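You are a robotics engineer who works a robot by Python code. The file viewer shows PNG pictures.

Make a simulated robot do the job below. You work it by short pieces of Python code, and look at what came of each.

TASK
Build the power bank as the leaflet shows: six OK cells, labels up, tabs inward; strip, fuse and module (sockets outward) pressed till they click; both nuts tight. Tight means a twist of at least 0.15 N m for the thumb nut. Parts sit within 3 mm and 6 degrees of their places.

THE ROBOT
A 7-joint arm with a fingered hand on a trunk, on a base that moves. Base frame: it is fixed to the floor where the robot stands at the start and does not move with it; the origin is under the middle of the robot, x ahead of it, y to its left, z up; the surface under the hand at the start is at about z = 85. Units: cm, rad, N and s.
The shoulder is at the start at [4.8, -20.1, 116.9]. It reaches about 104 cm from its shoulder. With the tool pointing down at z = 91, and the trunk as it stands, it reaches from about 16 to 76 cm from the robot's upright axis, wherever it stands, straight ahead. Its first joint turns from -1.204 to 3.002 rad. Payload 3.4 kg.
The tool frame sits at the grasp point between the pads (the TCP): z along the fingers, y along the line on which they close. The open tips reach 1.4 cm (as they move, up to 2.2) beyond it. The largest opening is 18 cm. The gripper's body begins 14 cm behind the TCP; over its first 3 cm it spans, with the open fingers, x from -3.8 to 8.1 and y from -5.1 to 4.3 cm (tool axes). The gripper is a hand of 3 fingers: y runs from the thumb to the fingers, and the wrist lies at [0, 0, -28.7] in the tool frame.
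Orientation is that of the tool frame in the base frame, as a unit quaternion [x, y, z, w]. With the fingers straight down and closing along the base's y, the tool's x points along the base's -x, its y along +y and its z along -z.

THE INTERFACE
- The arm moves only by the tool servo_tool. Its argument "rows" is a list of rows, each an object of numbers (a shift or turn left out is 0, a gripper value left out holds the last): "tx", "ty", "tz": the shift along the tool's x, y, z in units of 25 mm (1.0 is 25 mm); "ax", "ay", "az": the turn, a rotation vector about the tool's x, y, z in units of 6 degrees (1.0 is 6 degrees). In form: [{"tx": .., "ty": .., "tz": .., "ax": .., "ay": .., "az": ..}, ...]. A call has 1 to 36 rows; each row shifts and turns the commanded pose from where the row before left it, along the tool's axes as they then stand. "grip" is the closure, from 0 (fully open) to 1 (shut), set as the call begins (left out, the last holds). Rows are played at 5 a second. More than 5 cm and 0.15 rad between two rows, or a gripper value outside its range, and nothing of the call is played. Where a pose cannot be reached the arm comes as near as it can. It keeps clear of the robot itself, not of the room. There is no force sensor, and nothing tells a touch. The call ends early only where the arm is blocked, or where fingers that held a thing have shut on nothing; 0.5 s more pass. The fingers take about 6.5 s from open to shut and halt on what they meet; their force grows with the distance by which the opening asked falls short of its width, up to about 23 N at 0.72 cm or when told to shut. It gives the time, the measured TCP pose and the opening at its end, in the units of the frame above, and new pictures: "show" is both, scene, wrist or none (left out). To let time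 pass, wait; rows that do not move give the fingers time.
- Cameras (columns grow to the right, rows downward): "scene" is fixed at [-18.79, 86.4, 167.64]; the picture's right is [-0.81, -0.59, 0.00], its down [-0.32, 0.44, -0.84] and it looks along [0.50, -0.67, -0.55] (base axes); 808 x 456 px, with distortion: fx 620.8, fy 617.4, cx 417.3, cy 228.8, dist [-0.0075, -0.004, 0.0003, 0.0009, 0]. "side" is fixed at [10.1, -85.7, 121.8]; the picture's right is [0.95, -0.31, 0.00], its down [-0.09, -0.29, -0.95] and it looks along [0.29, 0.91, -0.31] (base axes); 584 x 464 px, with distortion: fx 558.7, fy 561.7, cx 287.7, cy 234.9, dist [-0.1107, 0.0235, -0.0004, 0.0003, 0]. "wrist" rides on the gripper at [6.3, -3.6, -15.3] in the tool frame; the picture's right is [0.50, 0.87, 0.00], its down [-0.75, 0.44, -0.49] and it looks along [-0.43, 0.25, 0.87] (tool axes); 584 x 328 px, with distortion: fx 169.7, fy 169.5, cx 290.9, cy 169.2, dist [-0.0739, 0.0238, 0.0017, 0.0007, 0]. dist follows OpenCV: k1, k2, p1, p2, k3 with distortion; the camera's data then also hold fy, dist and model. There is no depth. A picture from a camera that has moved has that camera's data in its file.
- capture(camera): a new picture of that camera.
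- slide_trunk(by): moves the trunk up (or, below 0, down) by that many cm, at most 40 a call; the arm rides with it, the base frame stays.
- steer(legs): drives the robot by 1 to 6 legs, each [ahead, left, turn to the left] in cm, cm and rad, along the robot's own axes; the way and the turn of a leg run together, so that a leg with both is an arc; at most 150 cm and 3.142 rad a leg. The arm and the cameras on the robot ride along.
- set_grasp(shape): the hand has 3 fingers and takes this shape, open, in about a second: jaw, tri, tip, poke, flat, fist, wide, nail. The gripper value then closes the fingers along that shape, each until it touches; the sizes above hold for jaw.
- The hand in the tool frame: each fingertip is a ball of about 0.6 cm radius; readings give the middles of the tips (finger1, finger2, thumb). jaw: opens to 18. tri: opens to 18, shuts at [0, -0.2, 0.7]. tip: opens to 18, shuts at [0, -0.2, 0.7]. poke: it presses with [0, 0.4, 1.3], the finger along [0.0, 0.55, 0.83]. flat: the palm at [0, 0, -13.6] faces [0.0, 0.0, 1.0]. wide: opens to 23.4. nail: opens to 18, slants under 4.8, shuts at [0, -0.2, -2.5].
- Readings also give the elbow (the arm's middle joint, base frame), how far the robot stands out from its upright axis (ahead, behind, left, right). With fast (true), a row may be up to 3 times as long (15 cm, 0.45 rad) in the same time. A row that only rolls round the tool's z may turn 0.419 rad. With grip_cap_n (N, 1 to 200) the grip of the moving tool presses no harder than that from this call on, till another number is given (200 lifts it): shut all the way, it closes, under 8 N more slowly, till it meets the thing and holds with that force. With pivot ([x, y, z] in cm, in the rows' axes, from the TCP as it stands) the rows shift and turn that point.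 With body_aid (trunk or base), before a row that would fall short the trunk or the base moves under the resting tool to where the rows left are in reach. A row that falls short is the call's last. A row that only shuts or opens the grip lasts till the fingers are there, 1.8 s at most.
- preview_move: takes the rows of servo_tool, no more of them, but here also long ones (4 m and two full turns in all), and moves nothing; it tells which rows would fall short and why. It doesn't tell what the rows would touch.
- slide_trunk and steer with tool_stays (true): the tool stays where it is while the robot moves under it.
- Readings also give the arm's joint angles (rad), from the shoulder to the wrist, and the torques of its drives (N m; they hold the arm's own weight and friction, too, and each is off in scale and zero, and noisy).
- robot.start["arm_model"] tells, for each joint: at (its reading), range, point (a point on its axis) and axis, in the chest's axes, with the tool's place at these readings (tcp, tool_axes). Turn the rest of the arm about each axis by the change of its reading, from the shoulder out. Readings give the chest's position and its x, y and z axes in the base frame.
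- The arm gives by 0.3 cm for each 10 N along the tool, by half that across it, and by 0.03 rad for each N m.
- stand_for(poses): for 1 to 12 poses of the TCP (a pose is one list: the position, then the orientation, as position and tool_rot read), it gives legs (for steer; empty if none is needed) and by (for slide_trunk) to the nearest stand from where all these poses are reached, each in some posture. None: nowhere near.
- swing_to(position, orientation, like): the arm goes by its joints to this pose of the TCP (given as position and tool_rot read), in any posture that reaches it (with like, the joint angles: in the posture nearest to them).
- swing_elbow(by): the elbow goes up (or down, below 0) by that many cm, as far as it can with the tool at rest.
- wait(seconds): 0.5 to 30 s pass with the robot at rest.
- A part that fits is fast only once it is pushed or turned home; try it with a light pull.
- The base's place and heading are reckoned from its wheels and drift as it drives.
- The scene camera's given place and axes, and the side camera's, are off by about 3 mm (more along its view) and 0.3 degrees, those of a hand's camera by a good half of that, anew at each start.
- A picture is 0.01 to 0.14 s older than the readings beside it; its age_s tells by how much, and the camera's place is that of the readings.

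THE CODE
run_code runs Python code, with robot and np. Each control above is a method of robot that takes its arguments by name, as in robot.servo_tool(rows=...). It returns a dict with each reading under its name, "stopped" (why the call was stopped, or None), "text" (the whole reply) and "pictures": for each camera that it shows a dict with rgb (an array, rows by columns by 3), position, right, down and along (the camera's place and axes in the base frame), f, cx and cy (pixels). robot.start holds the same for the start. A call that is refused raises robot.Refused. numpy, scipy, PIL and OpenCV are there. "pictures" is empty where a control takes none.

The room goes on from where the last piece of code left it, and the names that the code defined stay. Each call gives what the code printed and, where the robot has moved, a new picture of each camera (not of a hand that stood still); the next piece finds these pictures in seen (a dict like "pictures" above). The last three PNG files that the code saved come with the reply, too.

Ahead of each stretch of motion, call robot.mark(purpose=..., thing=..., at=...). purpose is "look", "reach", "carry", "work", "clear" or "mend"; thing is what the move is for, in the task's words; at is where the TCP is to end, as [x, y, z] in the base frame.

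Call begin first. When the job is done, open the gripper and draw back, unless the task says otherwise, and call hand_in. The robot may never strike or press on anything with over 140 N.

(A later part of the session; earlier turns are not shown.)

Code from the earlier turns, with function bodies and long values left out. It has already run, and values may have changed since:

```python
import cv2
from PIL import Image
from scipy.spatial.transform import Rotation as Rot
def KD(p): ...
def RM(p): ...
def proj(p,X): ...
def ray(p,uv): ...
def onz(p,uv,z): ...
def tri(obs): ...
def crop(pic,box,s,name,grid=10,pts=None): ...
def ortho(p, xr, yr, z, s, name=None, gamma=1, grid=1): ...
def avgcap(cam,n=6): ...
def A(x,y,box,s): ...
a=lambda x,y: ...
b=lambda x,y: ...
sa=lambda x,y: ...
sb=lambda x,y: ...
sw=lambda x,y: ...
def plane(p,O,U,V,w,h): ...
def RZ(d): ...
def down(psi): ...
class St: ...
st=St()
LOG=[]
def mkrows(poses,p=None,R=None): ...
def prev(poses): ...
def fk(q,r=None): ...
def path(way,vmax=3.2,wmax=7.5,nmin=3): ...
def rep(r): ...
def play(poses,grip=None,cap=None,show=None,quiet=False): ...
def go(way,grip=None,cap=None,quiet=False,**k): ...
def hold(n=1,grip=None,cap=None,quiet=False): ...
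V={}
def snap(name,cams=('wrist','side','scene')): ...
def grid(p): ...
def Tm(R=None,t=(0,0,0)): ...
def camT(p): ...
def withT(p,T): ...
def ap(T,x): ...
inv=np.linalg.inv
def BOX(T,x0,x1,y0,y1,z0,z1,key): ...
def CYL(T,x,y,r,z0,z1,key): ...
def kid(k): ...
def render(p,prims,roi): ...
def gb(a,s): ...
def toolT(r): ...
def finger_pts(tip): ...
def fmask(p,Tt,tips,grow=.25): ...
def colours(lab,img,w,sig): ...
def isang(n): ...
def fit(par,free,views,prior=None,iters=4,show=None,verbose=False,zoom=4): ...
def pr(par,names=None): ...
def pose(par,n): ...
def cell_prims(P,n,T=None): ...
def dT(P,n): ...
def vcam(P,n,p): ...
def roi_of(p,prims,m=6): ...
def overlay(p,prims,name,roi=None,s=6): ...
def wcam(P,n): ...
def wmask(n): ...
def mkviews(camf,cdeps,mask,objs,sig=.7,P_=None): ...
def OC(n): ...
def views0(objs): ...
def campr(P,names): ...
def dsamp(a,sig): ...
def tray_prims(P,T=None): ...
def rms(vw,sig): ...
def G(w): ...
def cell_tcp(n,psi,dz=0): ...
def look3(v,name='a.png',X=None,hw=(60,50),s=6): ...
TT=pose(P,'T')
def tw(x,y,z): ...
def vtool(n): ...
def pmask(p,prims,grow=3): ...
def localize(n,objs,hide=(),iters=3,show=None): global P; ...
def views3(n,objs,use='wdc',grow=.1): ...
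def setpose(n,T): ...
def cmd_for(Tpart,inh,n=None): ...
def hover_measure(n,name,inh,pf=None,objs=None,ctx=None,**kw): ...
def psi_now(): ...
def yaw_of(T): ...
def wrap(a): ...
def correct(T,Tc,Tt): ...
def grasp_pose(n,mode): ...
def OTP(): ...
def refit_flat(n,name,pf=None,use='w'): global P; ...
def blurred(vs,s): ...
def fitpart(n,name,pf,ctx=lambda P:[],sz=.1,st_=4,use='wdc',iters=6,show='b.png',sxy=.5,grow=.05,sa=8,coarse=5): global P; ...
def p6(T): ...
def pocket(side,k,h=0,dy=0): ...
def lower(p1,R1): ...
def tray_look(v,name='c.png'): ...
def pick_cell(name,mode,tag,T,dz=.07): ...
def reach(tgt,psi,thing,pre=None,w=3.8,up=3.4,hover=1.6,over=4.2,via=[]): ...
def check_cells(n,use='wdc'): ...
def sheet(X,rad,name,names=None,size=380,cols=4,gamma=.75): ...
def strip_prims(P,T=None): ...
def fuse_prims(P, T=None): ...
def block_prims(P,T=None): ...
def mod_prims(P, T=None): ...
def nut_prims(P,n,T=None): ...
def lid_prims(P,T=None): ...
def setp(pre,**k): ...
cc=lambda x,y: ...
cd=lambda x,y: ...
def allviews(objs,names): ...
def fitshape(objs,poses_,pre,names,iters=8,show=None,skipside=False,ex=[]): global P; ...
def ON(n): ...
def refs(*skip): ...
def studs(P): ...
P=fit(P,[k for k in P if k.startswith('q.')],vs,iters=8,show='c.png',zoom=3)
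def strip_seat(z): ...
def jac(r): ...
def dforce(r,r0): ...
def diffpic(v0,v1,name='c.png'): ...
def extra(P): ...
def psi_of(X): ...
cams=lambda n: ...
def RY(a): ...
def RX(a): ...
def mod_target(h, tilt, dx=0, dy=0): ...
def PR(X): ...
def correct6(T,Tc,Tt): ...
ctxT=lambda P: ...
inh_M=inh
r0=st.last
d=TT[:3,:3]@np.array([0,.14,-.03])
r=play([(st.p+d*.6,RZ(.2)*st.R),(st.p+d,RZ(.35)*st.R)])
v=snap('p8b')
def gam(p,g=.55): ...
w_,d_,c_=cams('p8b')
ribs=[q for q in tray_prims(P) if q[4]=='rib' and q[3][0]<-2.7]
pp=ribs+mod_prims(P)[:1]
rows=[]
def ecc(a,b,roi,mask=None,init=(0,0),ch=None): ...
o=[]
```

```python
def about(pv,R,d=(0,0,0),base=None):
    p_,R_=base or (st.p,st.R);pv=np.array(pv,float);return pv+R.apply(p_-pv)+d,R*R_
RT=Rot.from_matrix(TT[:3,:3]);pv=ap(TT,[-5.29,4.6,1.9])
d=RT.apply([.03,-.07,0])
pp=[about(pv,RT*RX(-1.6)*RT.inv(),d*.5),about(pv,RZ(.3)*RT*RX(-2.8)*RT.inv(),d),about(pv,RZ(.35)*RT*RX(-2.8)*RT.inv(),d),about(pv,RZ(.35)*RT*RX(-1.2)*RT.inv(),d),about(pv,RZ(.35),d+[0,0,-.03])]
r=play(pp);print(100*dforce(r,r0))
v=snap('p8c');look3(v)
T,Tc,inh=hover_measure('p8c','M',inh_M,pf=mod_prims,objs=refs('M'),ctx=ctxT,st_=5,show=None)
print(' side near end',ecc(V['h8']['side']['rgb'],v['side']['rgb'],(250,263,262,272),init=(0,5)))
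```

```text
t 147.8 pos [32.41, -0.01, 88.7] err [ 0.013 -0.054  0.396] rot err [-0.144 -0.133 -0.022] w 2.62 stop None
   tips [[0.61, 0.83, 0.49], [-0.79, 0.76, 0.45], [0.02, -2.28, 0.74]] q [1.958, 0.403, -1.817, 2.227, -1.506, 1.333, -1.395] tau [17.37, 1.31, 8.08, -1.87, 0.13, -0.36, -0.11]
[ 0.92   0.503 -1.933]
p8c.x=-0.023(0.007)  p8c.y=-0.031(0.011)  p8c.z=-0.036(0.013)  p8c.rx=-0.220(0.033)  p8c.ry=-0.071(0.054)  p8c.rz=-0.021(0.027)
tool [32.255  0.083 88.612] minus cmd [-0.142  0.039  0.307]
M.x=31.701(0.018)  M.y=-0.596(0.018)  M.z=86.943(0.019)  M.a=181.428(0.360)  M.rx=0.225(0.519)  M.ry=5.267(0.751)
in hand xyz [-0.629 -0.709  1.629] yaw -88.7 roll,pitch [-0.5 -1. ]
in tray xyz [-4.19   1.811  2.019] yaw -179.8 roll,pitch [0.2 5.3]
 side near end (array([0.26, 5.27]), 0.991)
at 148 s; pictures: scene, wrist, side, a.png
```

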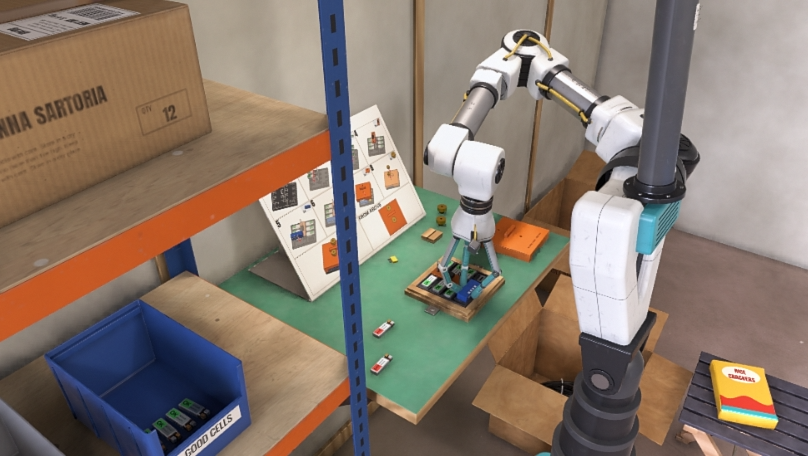

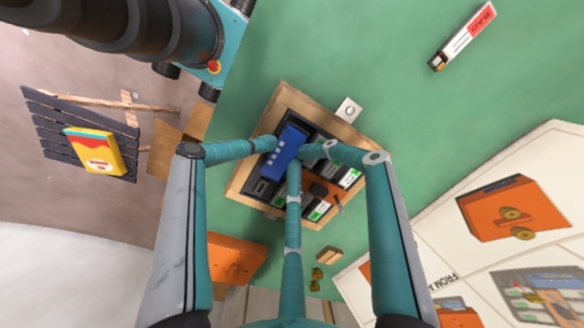

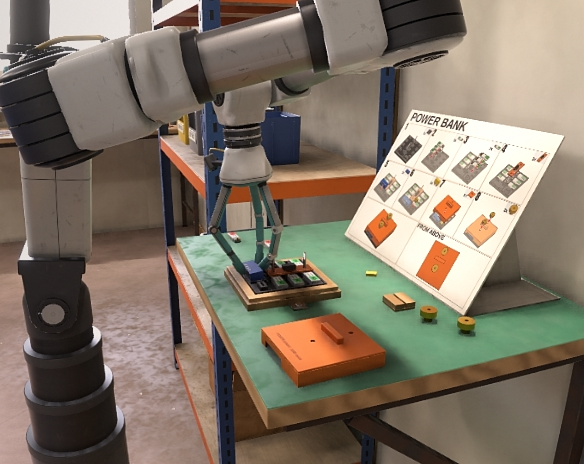

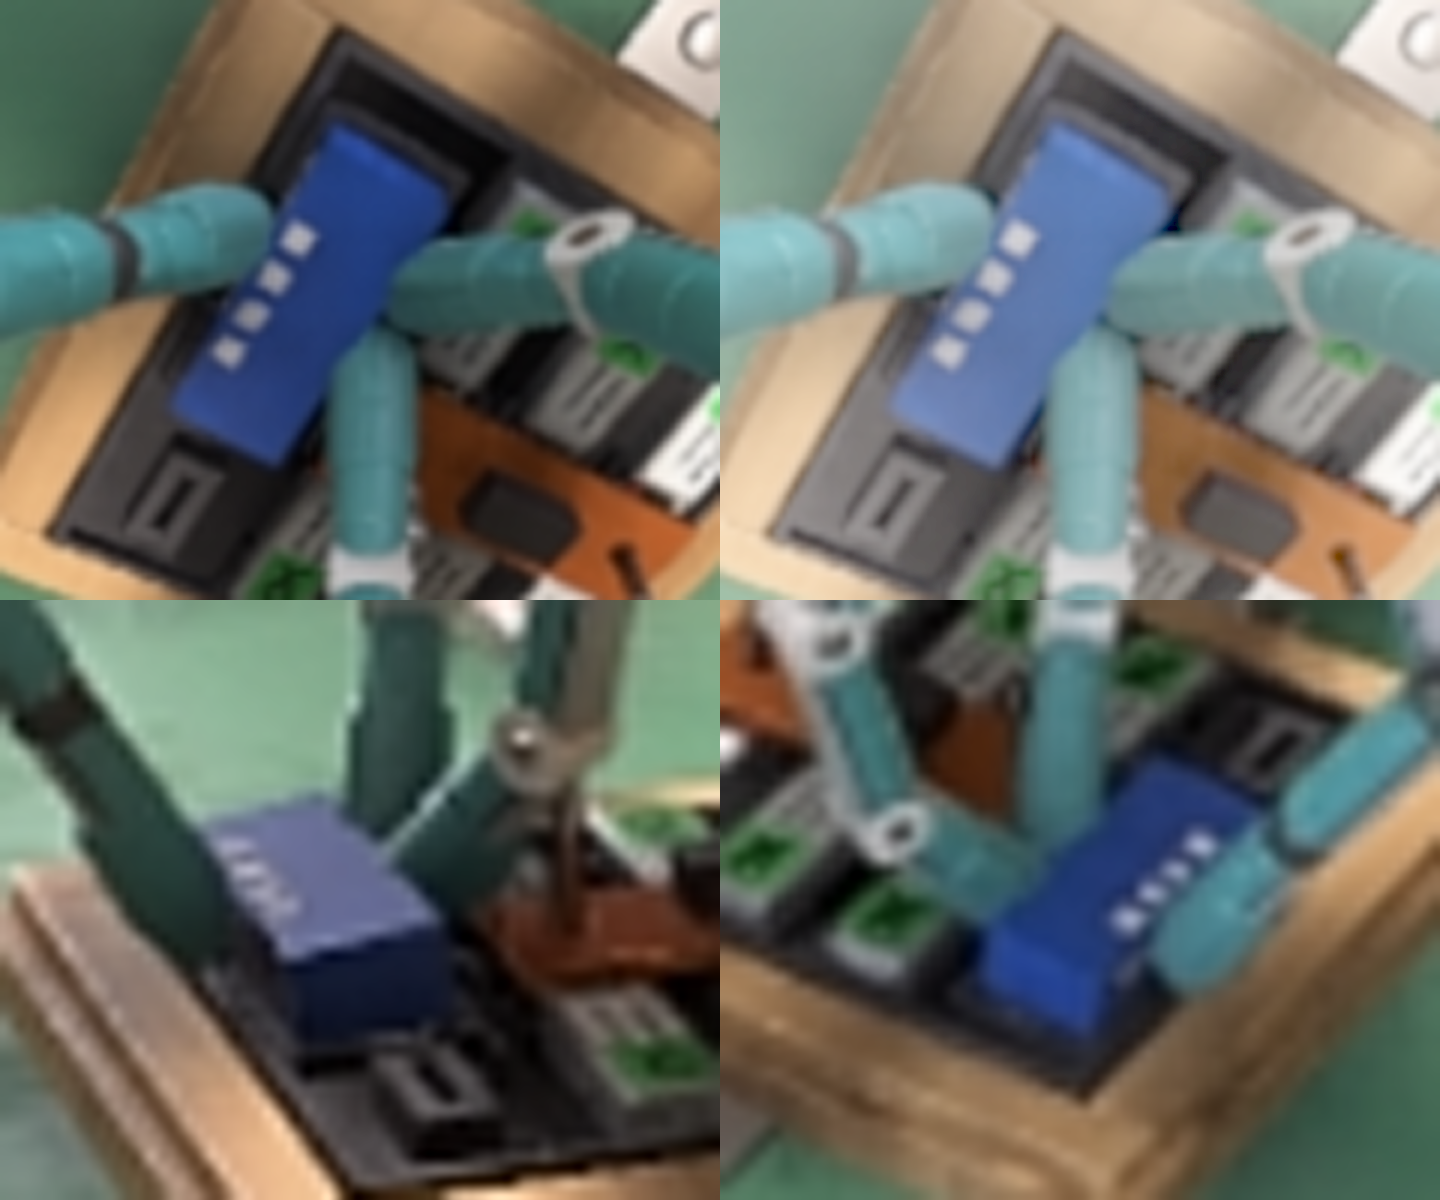

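```python
robot.mark(purpose='clear',thing='module',at=np.round(st.p+[0,0,1.5],2).tolist())
p_=st.p.copy()
r=play([(p_+[-.03,0,.05],st.R),(p_+[-.06,0,.1],st.R),(p_+[-.08,0,.14],st.R)],grip=G(3.3))
v=snap('r8');look3(v)
T=localize('r8',refs('M'),mod_prims(P));setpose('M',mod_target(.1,1));Tc=fitpart('r8','M',mod_prims,ctx=ctxT,st_=8,sz=.3);print(p6(inv(TT)@Tc))
```

```text
t 149.7 pos [32.22, 0.21, 88.67] err [-0.097  0.166  0.226] rot err [ 0.014  0.033 -0.017] w 2.88 stop None
   tips [[0.94, 1.06, 0.52], [-1.03, 0.9, 0.53], [-0.01, -2.22, 0.68]] q [1.958, 0.403, -1.815, 2.231, -1.506, 1.333, -1.393] tau [17.88, 1.95, 7.81, -1.75, 0.12, 0.31, -0.08]
r8.x=-0.139(0.005)  r8.y=0.010(0.007)  r8.z=0.034(0.010)  r8.rx=-0.209(0.027)  r8.ry=-0.192(0.046)  r8.rz=0.037(0.022)
tool [32.172  0.138 88.597] minus cmd [-0.145  0.094  0.153]
M.x=31.688(0.019)  M.y=-0.612(0.015)  M.z=86.979(0.018)  M.a=180.892(0.333)  M.rx=-0.765(0.445)  M.ry=4.625(0.756)
xyz [-4.204  1.795  2.054] yaw 179.7 roll,pitch [-0.8  4.6]
at 150 s; pictures: scene, wrist, side, a.png, b.png
```

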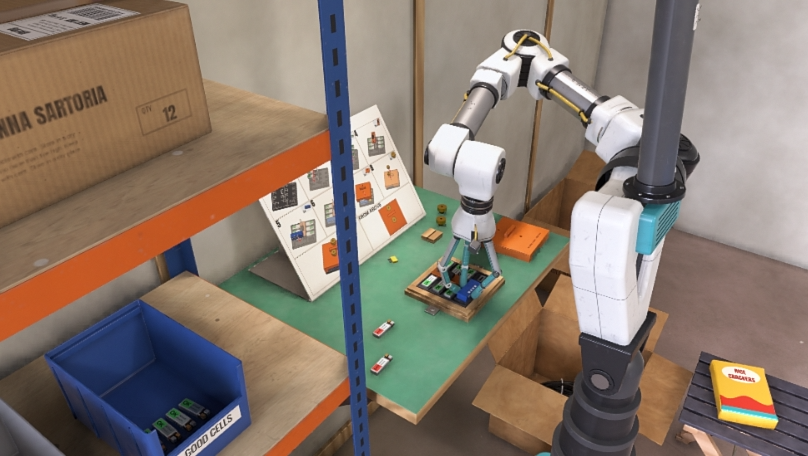

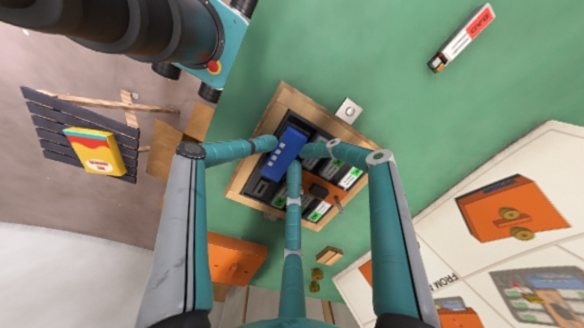

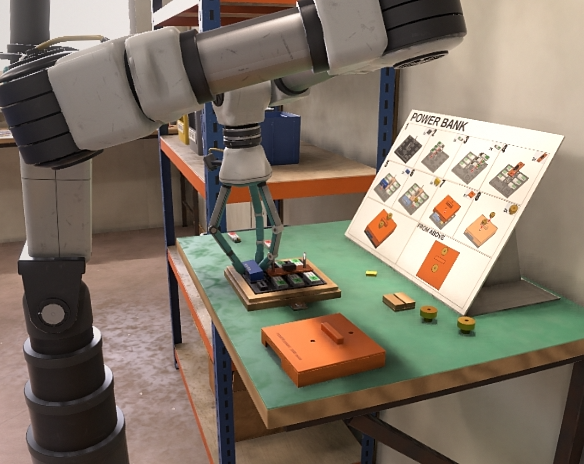

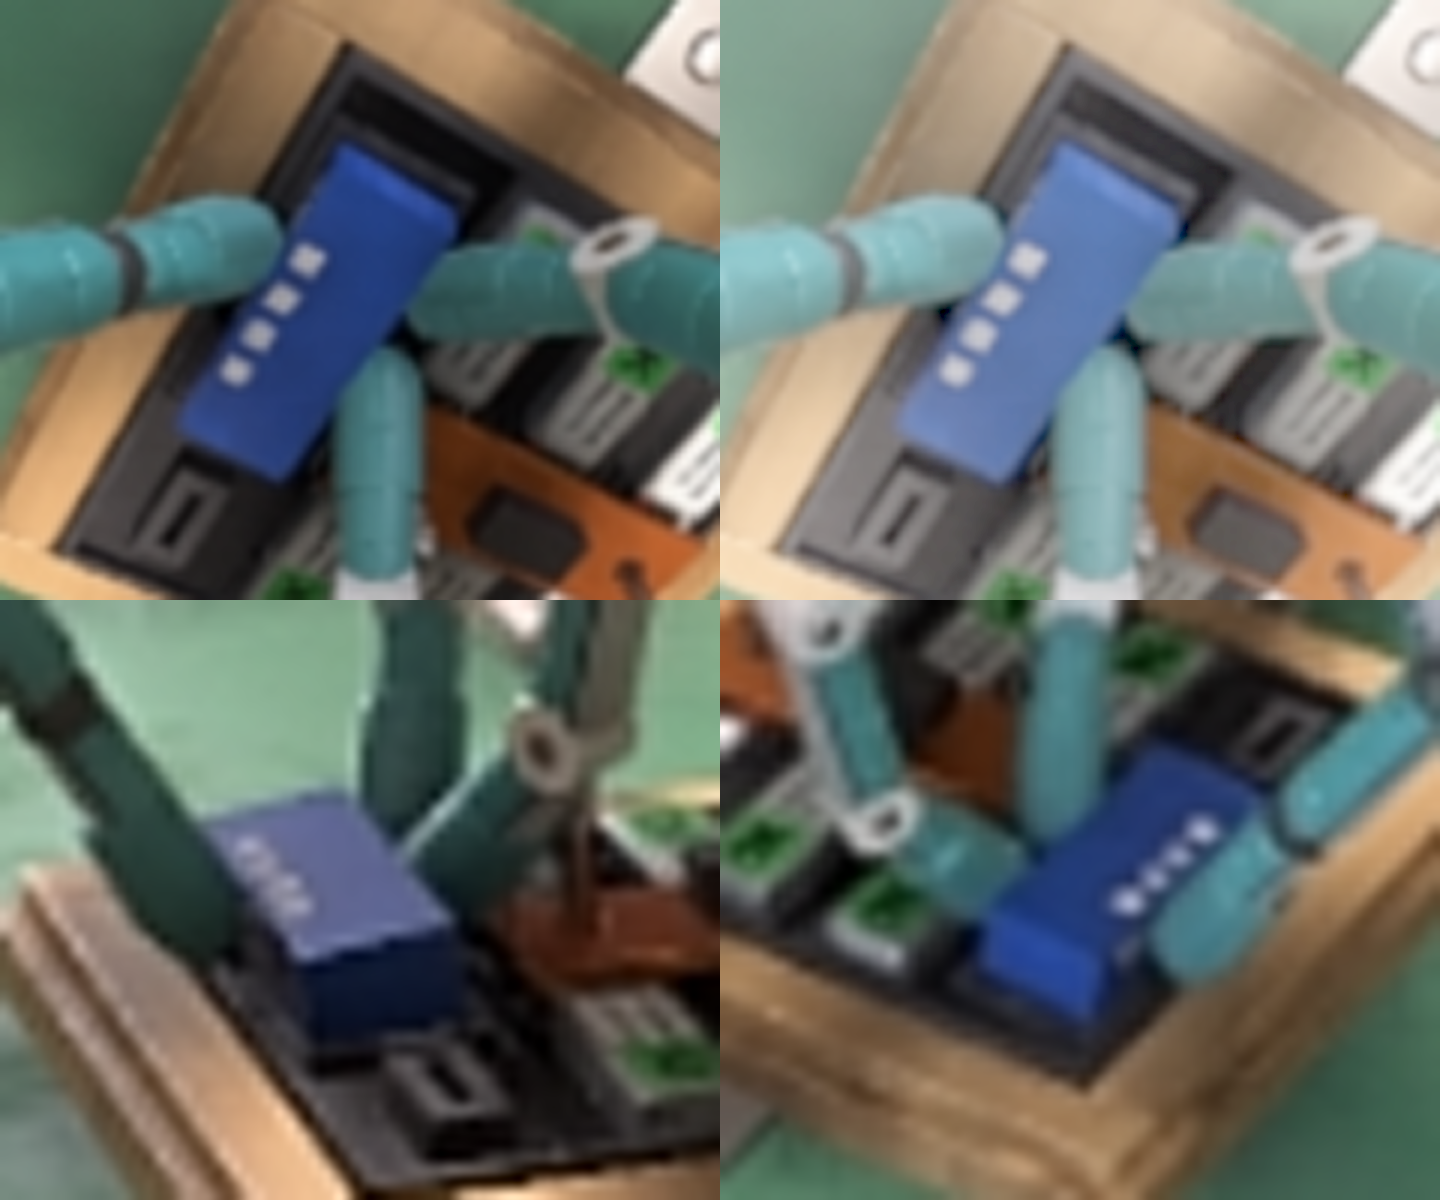

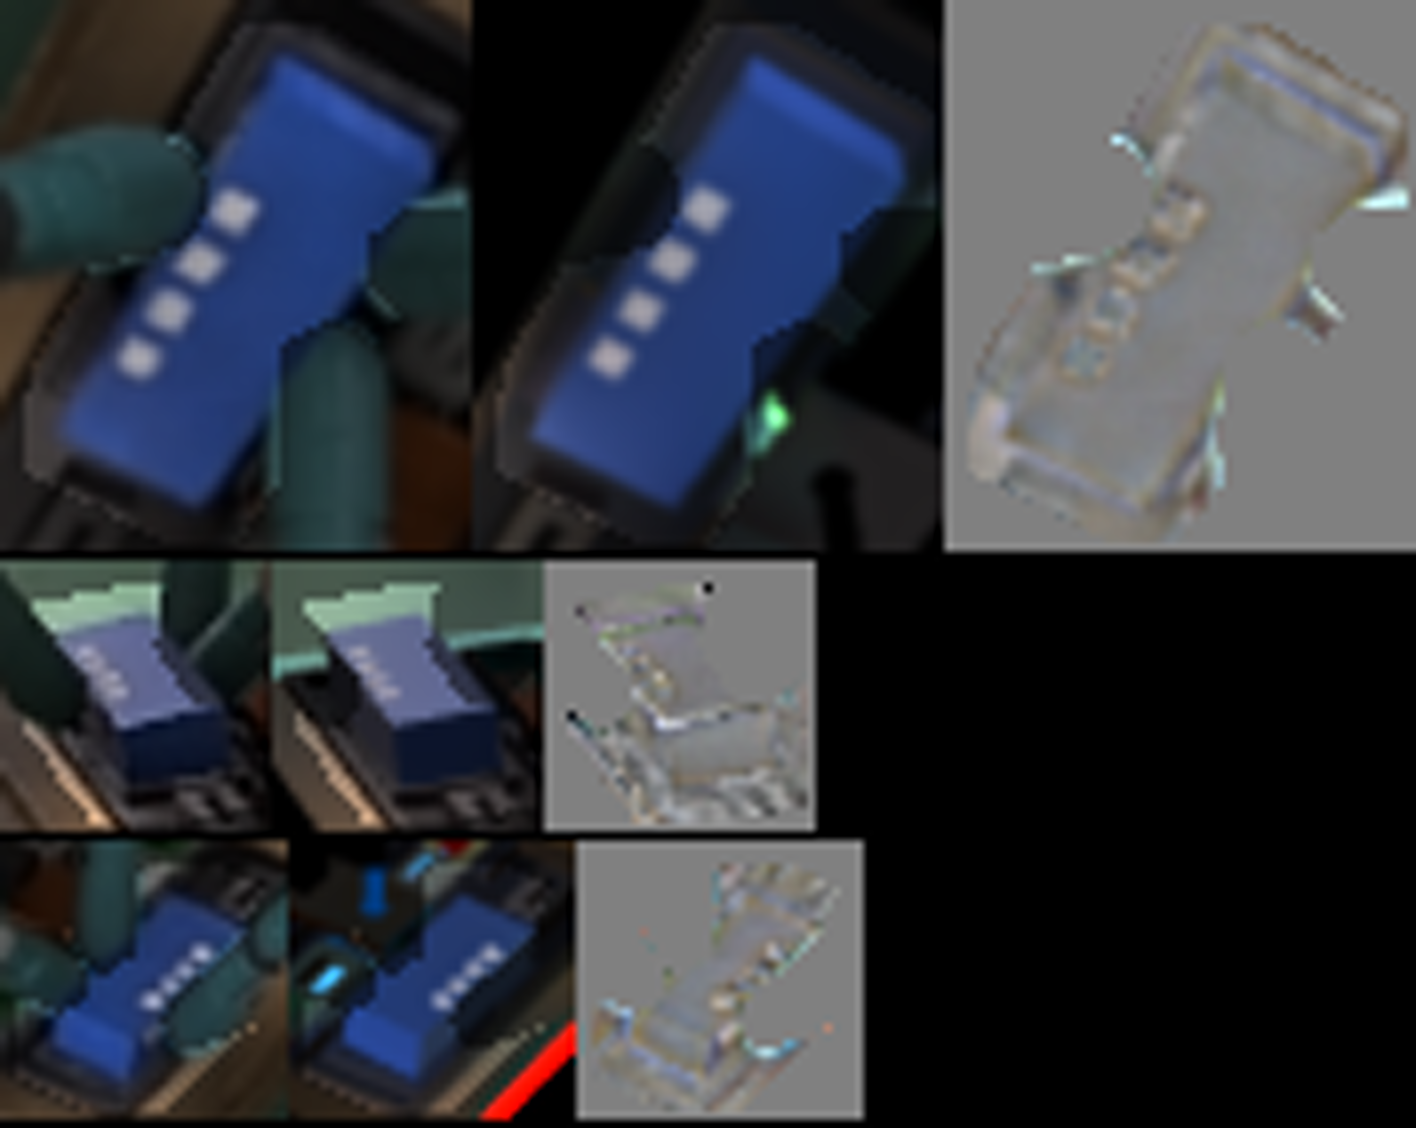

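```python
r=play([(st.p+[0,-.03,-.04],st.R)],grip=G(3.9))
v=snap('r8');look3(v)
T=localize('r8',refs('M'),mod_prims(P));setpose('M',mod_target(.1,1));Tc=fitpart('r8','M',mod_prims,ctx=ctxT,st_=8,sz=.3);print(p6(inv(TT)@Tc))
```

```text
t 151.0 pos [32.09, 0.45, 88.8] err [-0.227  0.436  0.396] rot err [ 0.089 -0.208  0.31 ] w 3.95 stop None
   tips [[2.23, 1.34, 0.68], [-1.83, 1.04, 0.48], [0.02, -2.49, 0.66]] q [1.958, 0.405, -1.812, 2.231, -1.504, 1.33, -1.395] tau [17.81, 3.67, 4.7, -1.66, -0.27, 2.36, 0.0]
r8.x=-0.090(0.004)  r8.y=-0.122(0.006)  r8.z=0.018(0.009)  r8.rx=-0.190(0.024)  r8.ry=-0.550(0.038)  r8.rz=-0.039(0.020)
tool [32.03   0.501 88.643] minus cmd [-0.287  0.487  0.239]
M.x=31.619(0.019)  M.y=-0.599(0.016)  M.z=86.979(0.022)  M.a=181.354(0.312)  M.rx=-2.603(0.467)  M.ry=4.541(0.809)
xyz [-4.272  1.809  2.054] yaw -179.9 roll,pitch [-2.6  4.5]
at 151 s; pictures: scene, wrist, side, a.png, b.png
```

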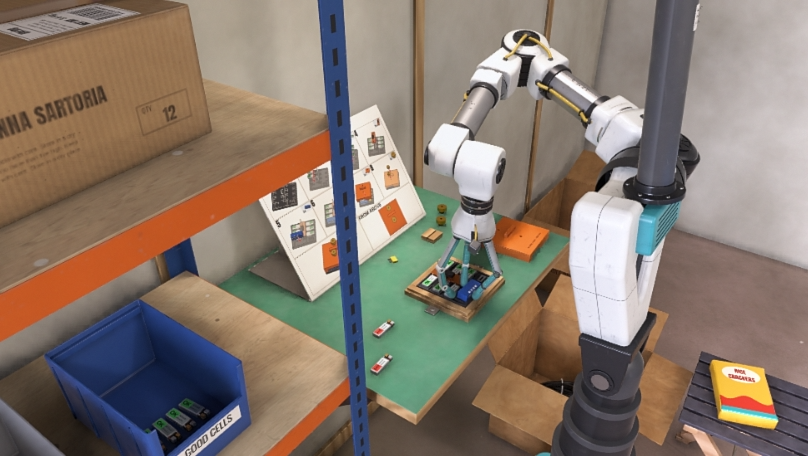

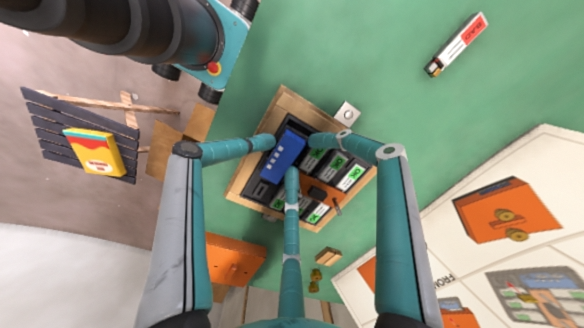

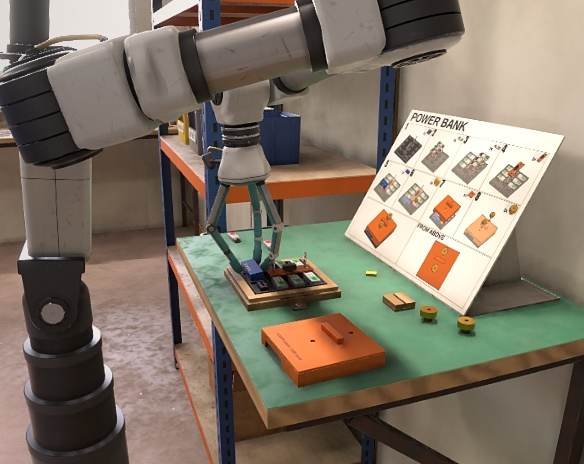

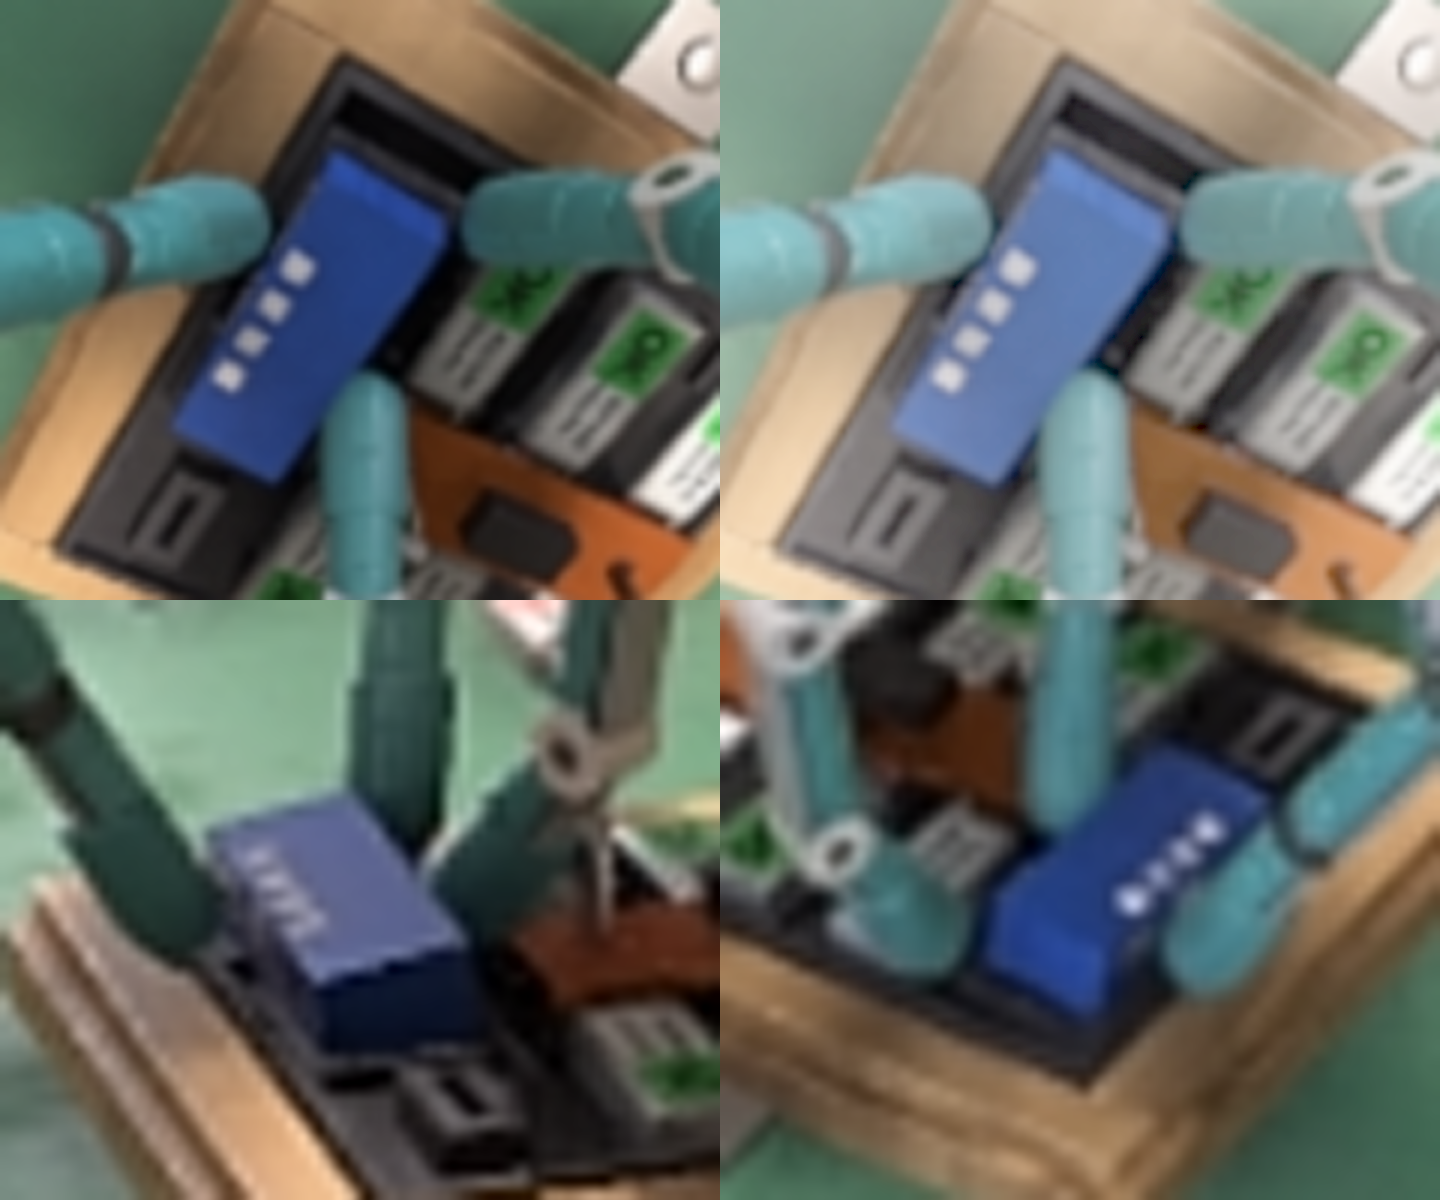

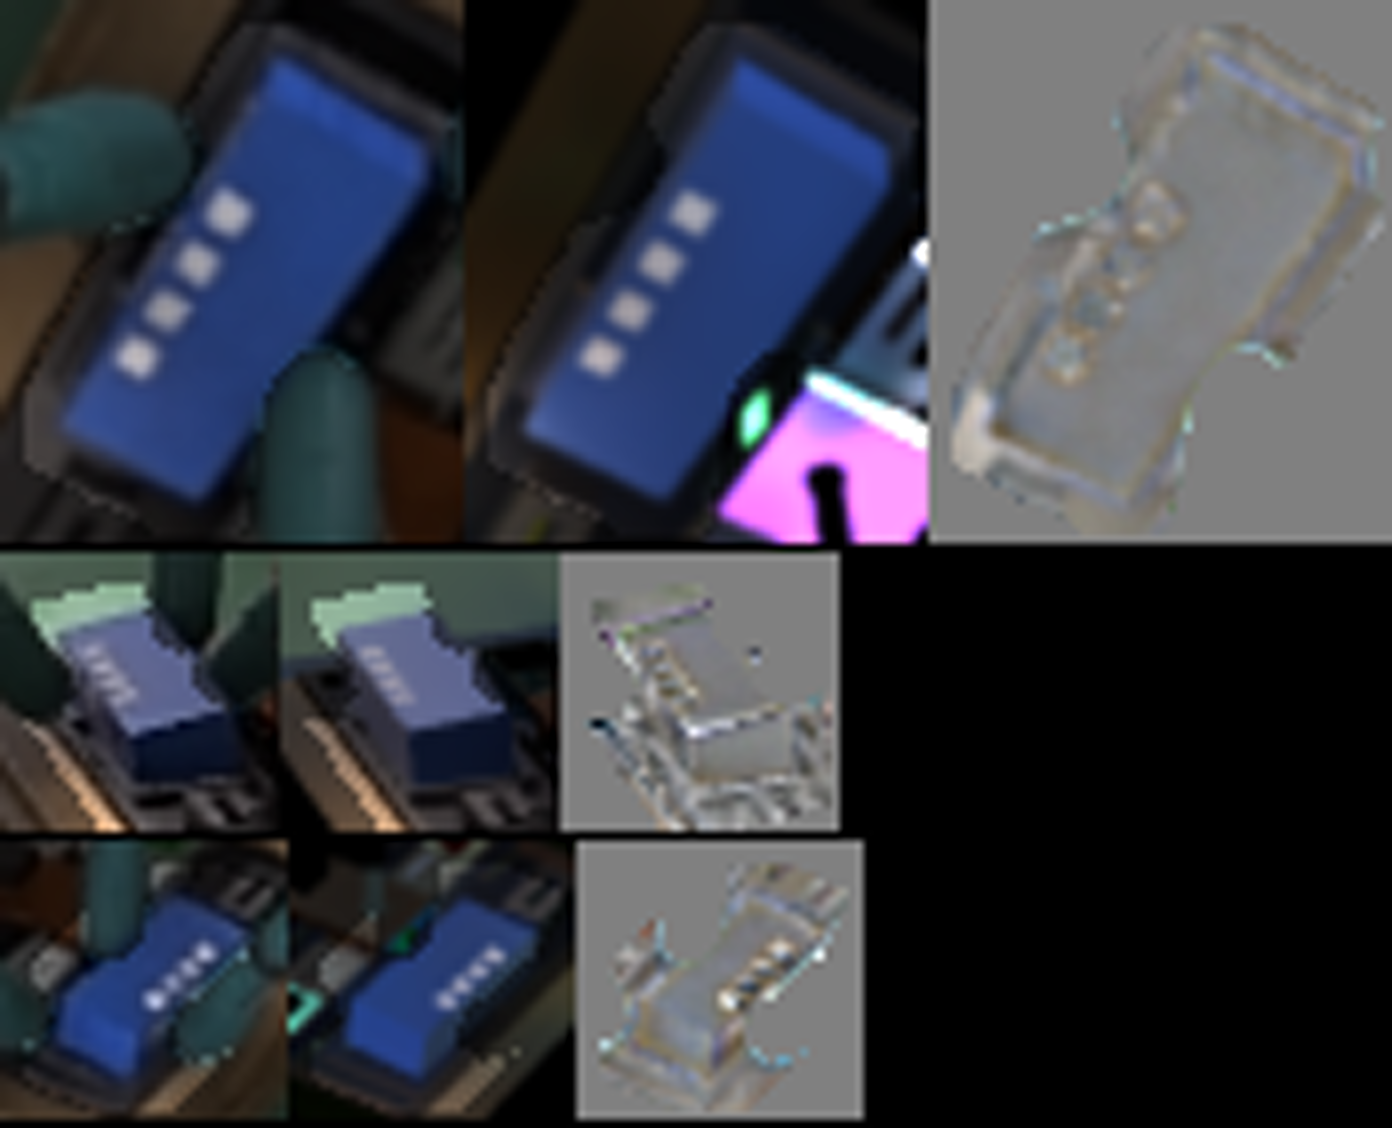

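```python
print(100*dforce(r,r0));diffpic(V['p8c'],V['r8']);tray_look(V['r8'],'a.png')
```

```text
[ 3.723 -8.652 -3.521]
at 151 s; pictures: c.png, a.png
```

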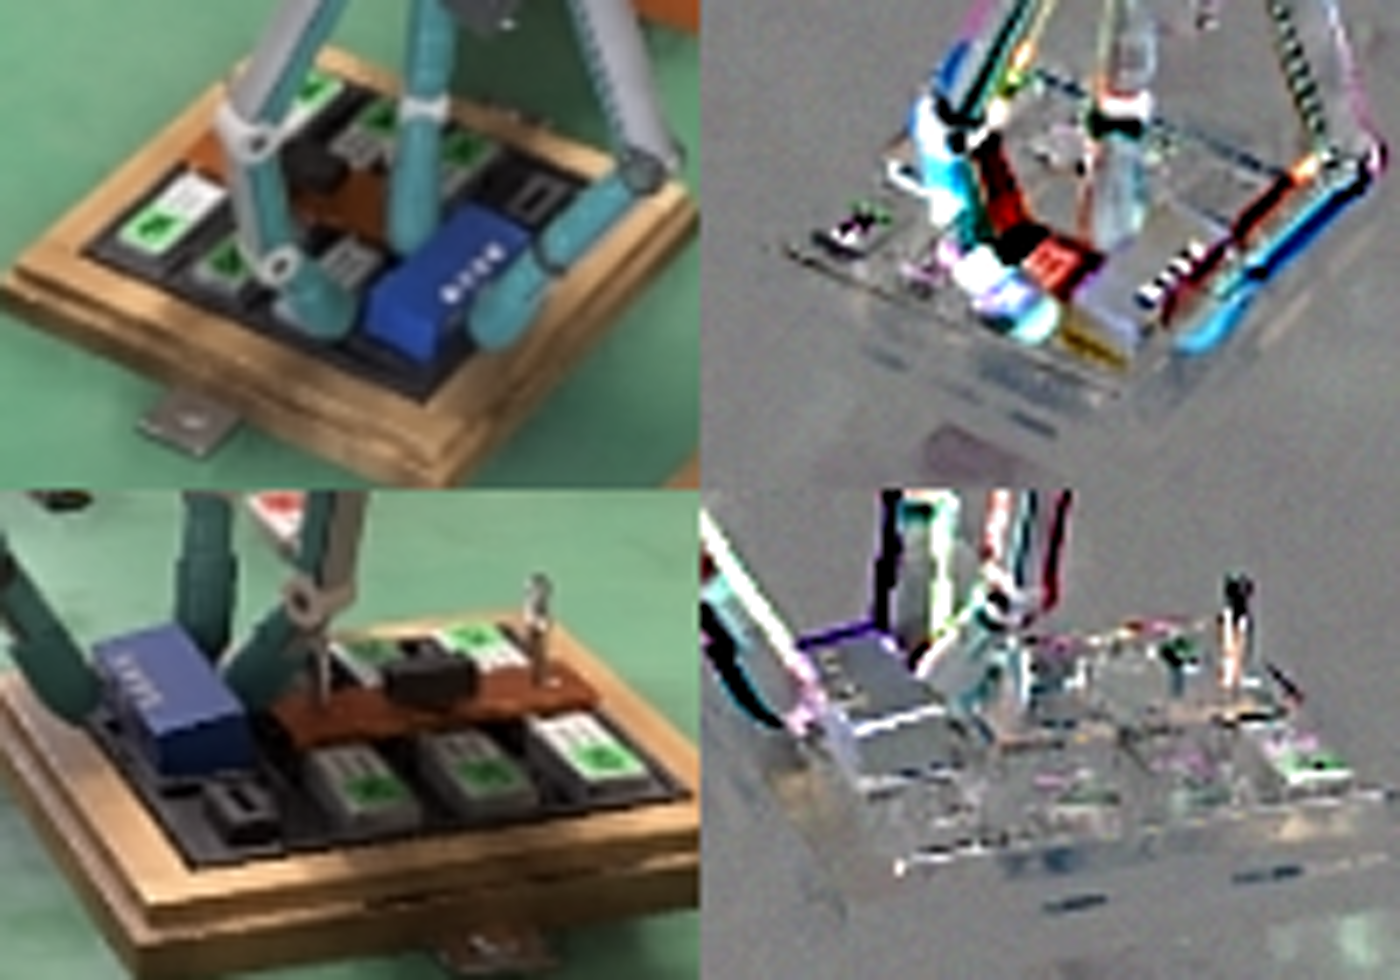

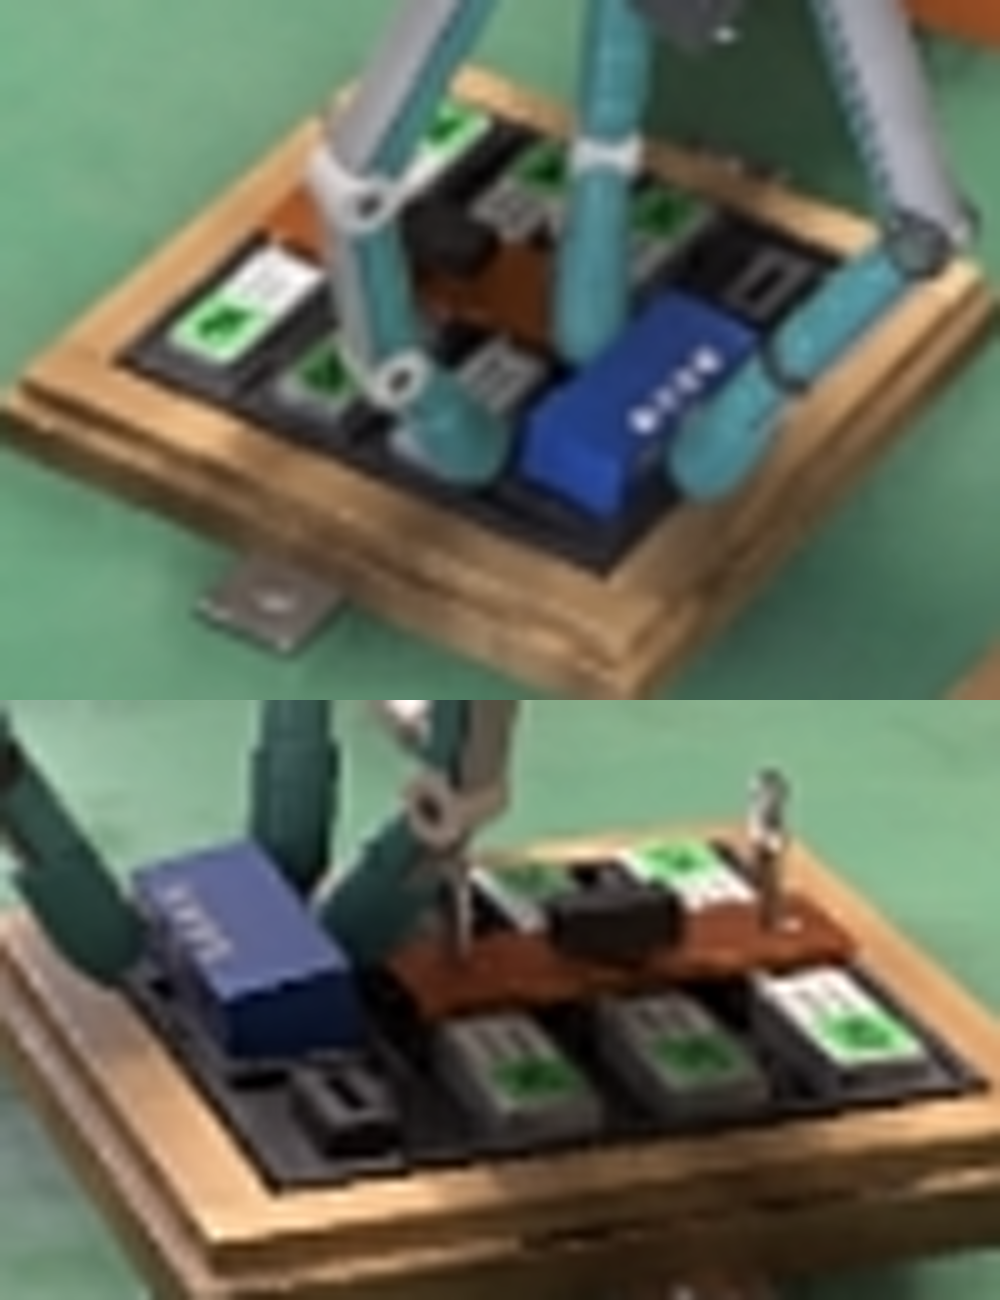

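```python
p_=st.p.copy();d=np.array([-.30,.75,.10])
robot.mark(purpose='clear',thing='module',at=np.round(p_+d+[.15,0,1.8],2).tolist())
pp=[(p_+d*f,st.R) for f in (.35,.7,1)]+[(p_+d+[x_,0,z_],st.R) for x_,z_ in ((.03,.15),(.08,.4),(.13,.8),(.15,1.3),(.15,1.6))]
r=play(pp);print(100*dforce(r,r0))
v=snap('r8b');look3(v)
T=localize('r8b',refs('M'),mod_prims(P));setpose('M',mod_target(.15,2));Tc=fitpart('r8b','M',mod_prims,ctx=ctxT,st_=8,sz=.3);print(p6(inv(TT)@Tc))
```

```text
t 153.3 pos [32.27, 0.84, 90.39] err [0.103 0.076 0.286] rot err [-0.067 -0.212  0.143] w 3.94 stop None
   tips [[2.23, 1.34, 0.68], [-1.92, 1.29, 0.58], [0.02, -2.49, 0.66]] q [1.977, 0.389, -1.782, 2.217, -1.464, 1.353, -1.396] tau [17.93, 0.48, 8.46, -1.72, 0.83, -0.09, -0.14]
[-0.643 -0.618  1.332]
r8b.x=-0.170(0.006)  r8b.y=-0.131(0.008)  r8b.z=0.049(0.010)  r8b.rx=-0.148(0.029)  r8b.ry=-0.231(0.042)  r8b.rz=-0.018(0.023)
tool [32.072  0.86  90.243] minus cmd [-0.096  0.096  0.139]
M.x=31.673(0.018)  M.y=-0.545(0.016)  M.z=86.745(0.020)  M.a=180.790(0.322)  M.rx=-0.373(0.445)  M.ry=-1.627(0.606)
xyz [-4.217  1.862  1.821] yaw 179.6 roll,pitch [-0.4 -1.6]
at 153 s; pictures: scene, wrist, side, a.png, b.png
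```

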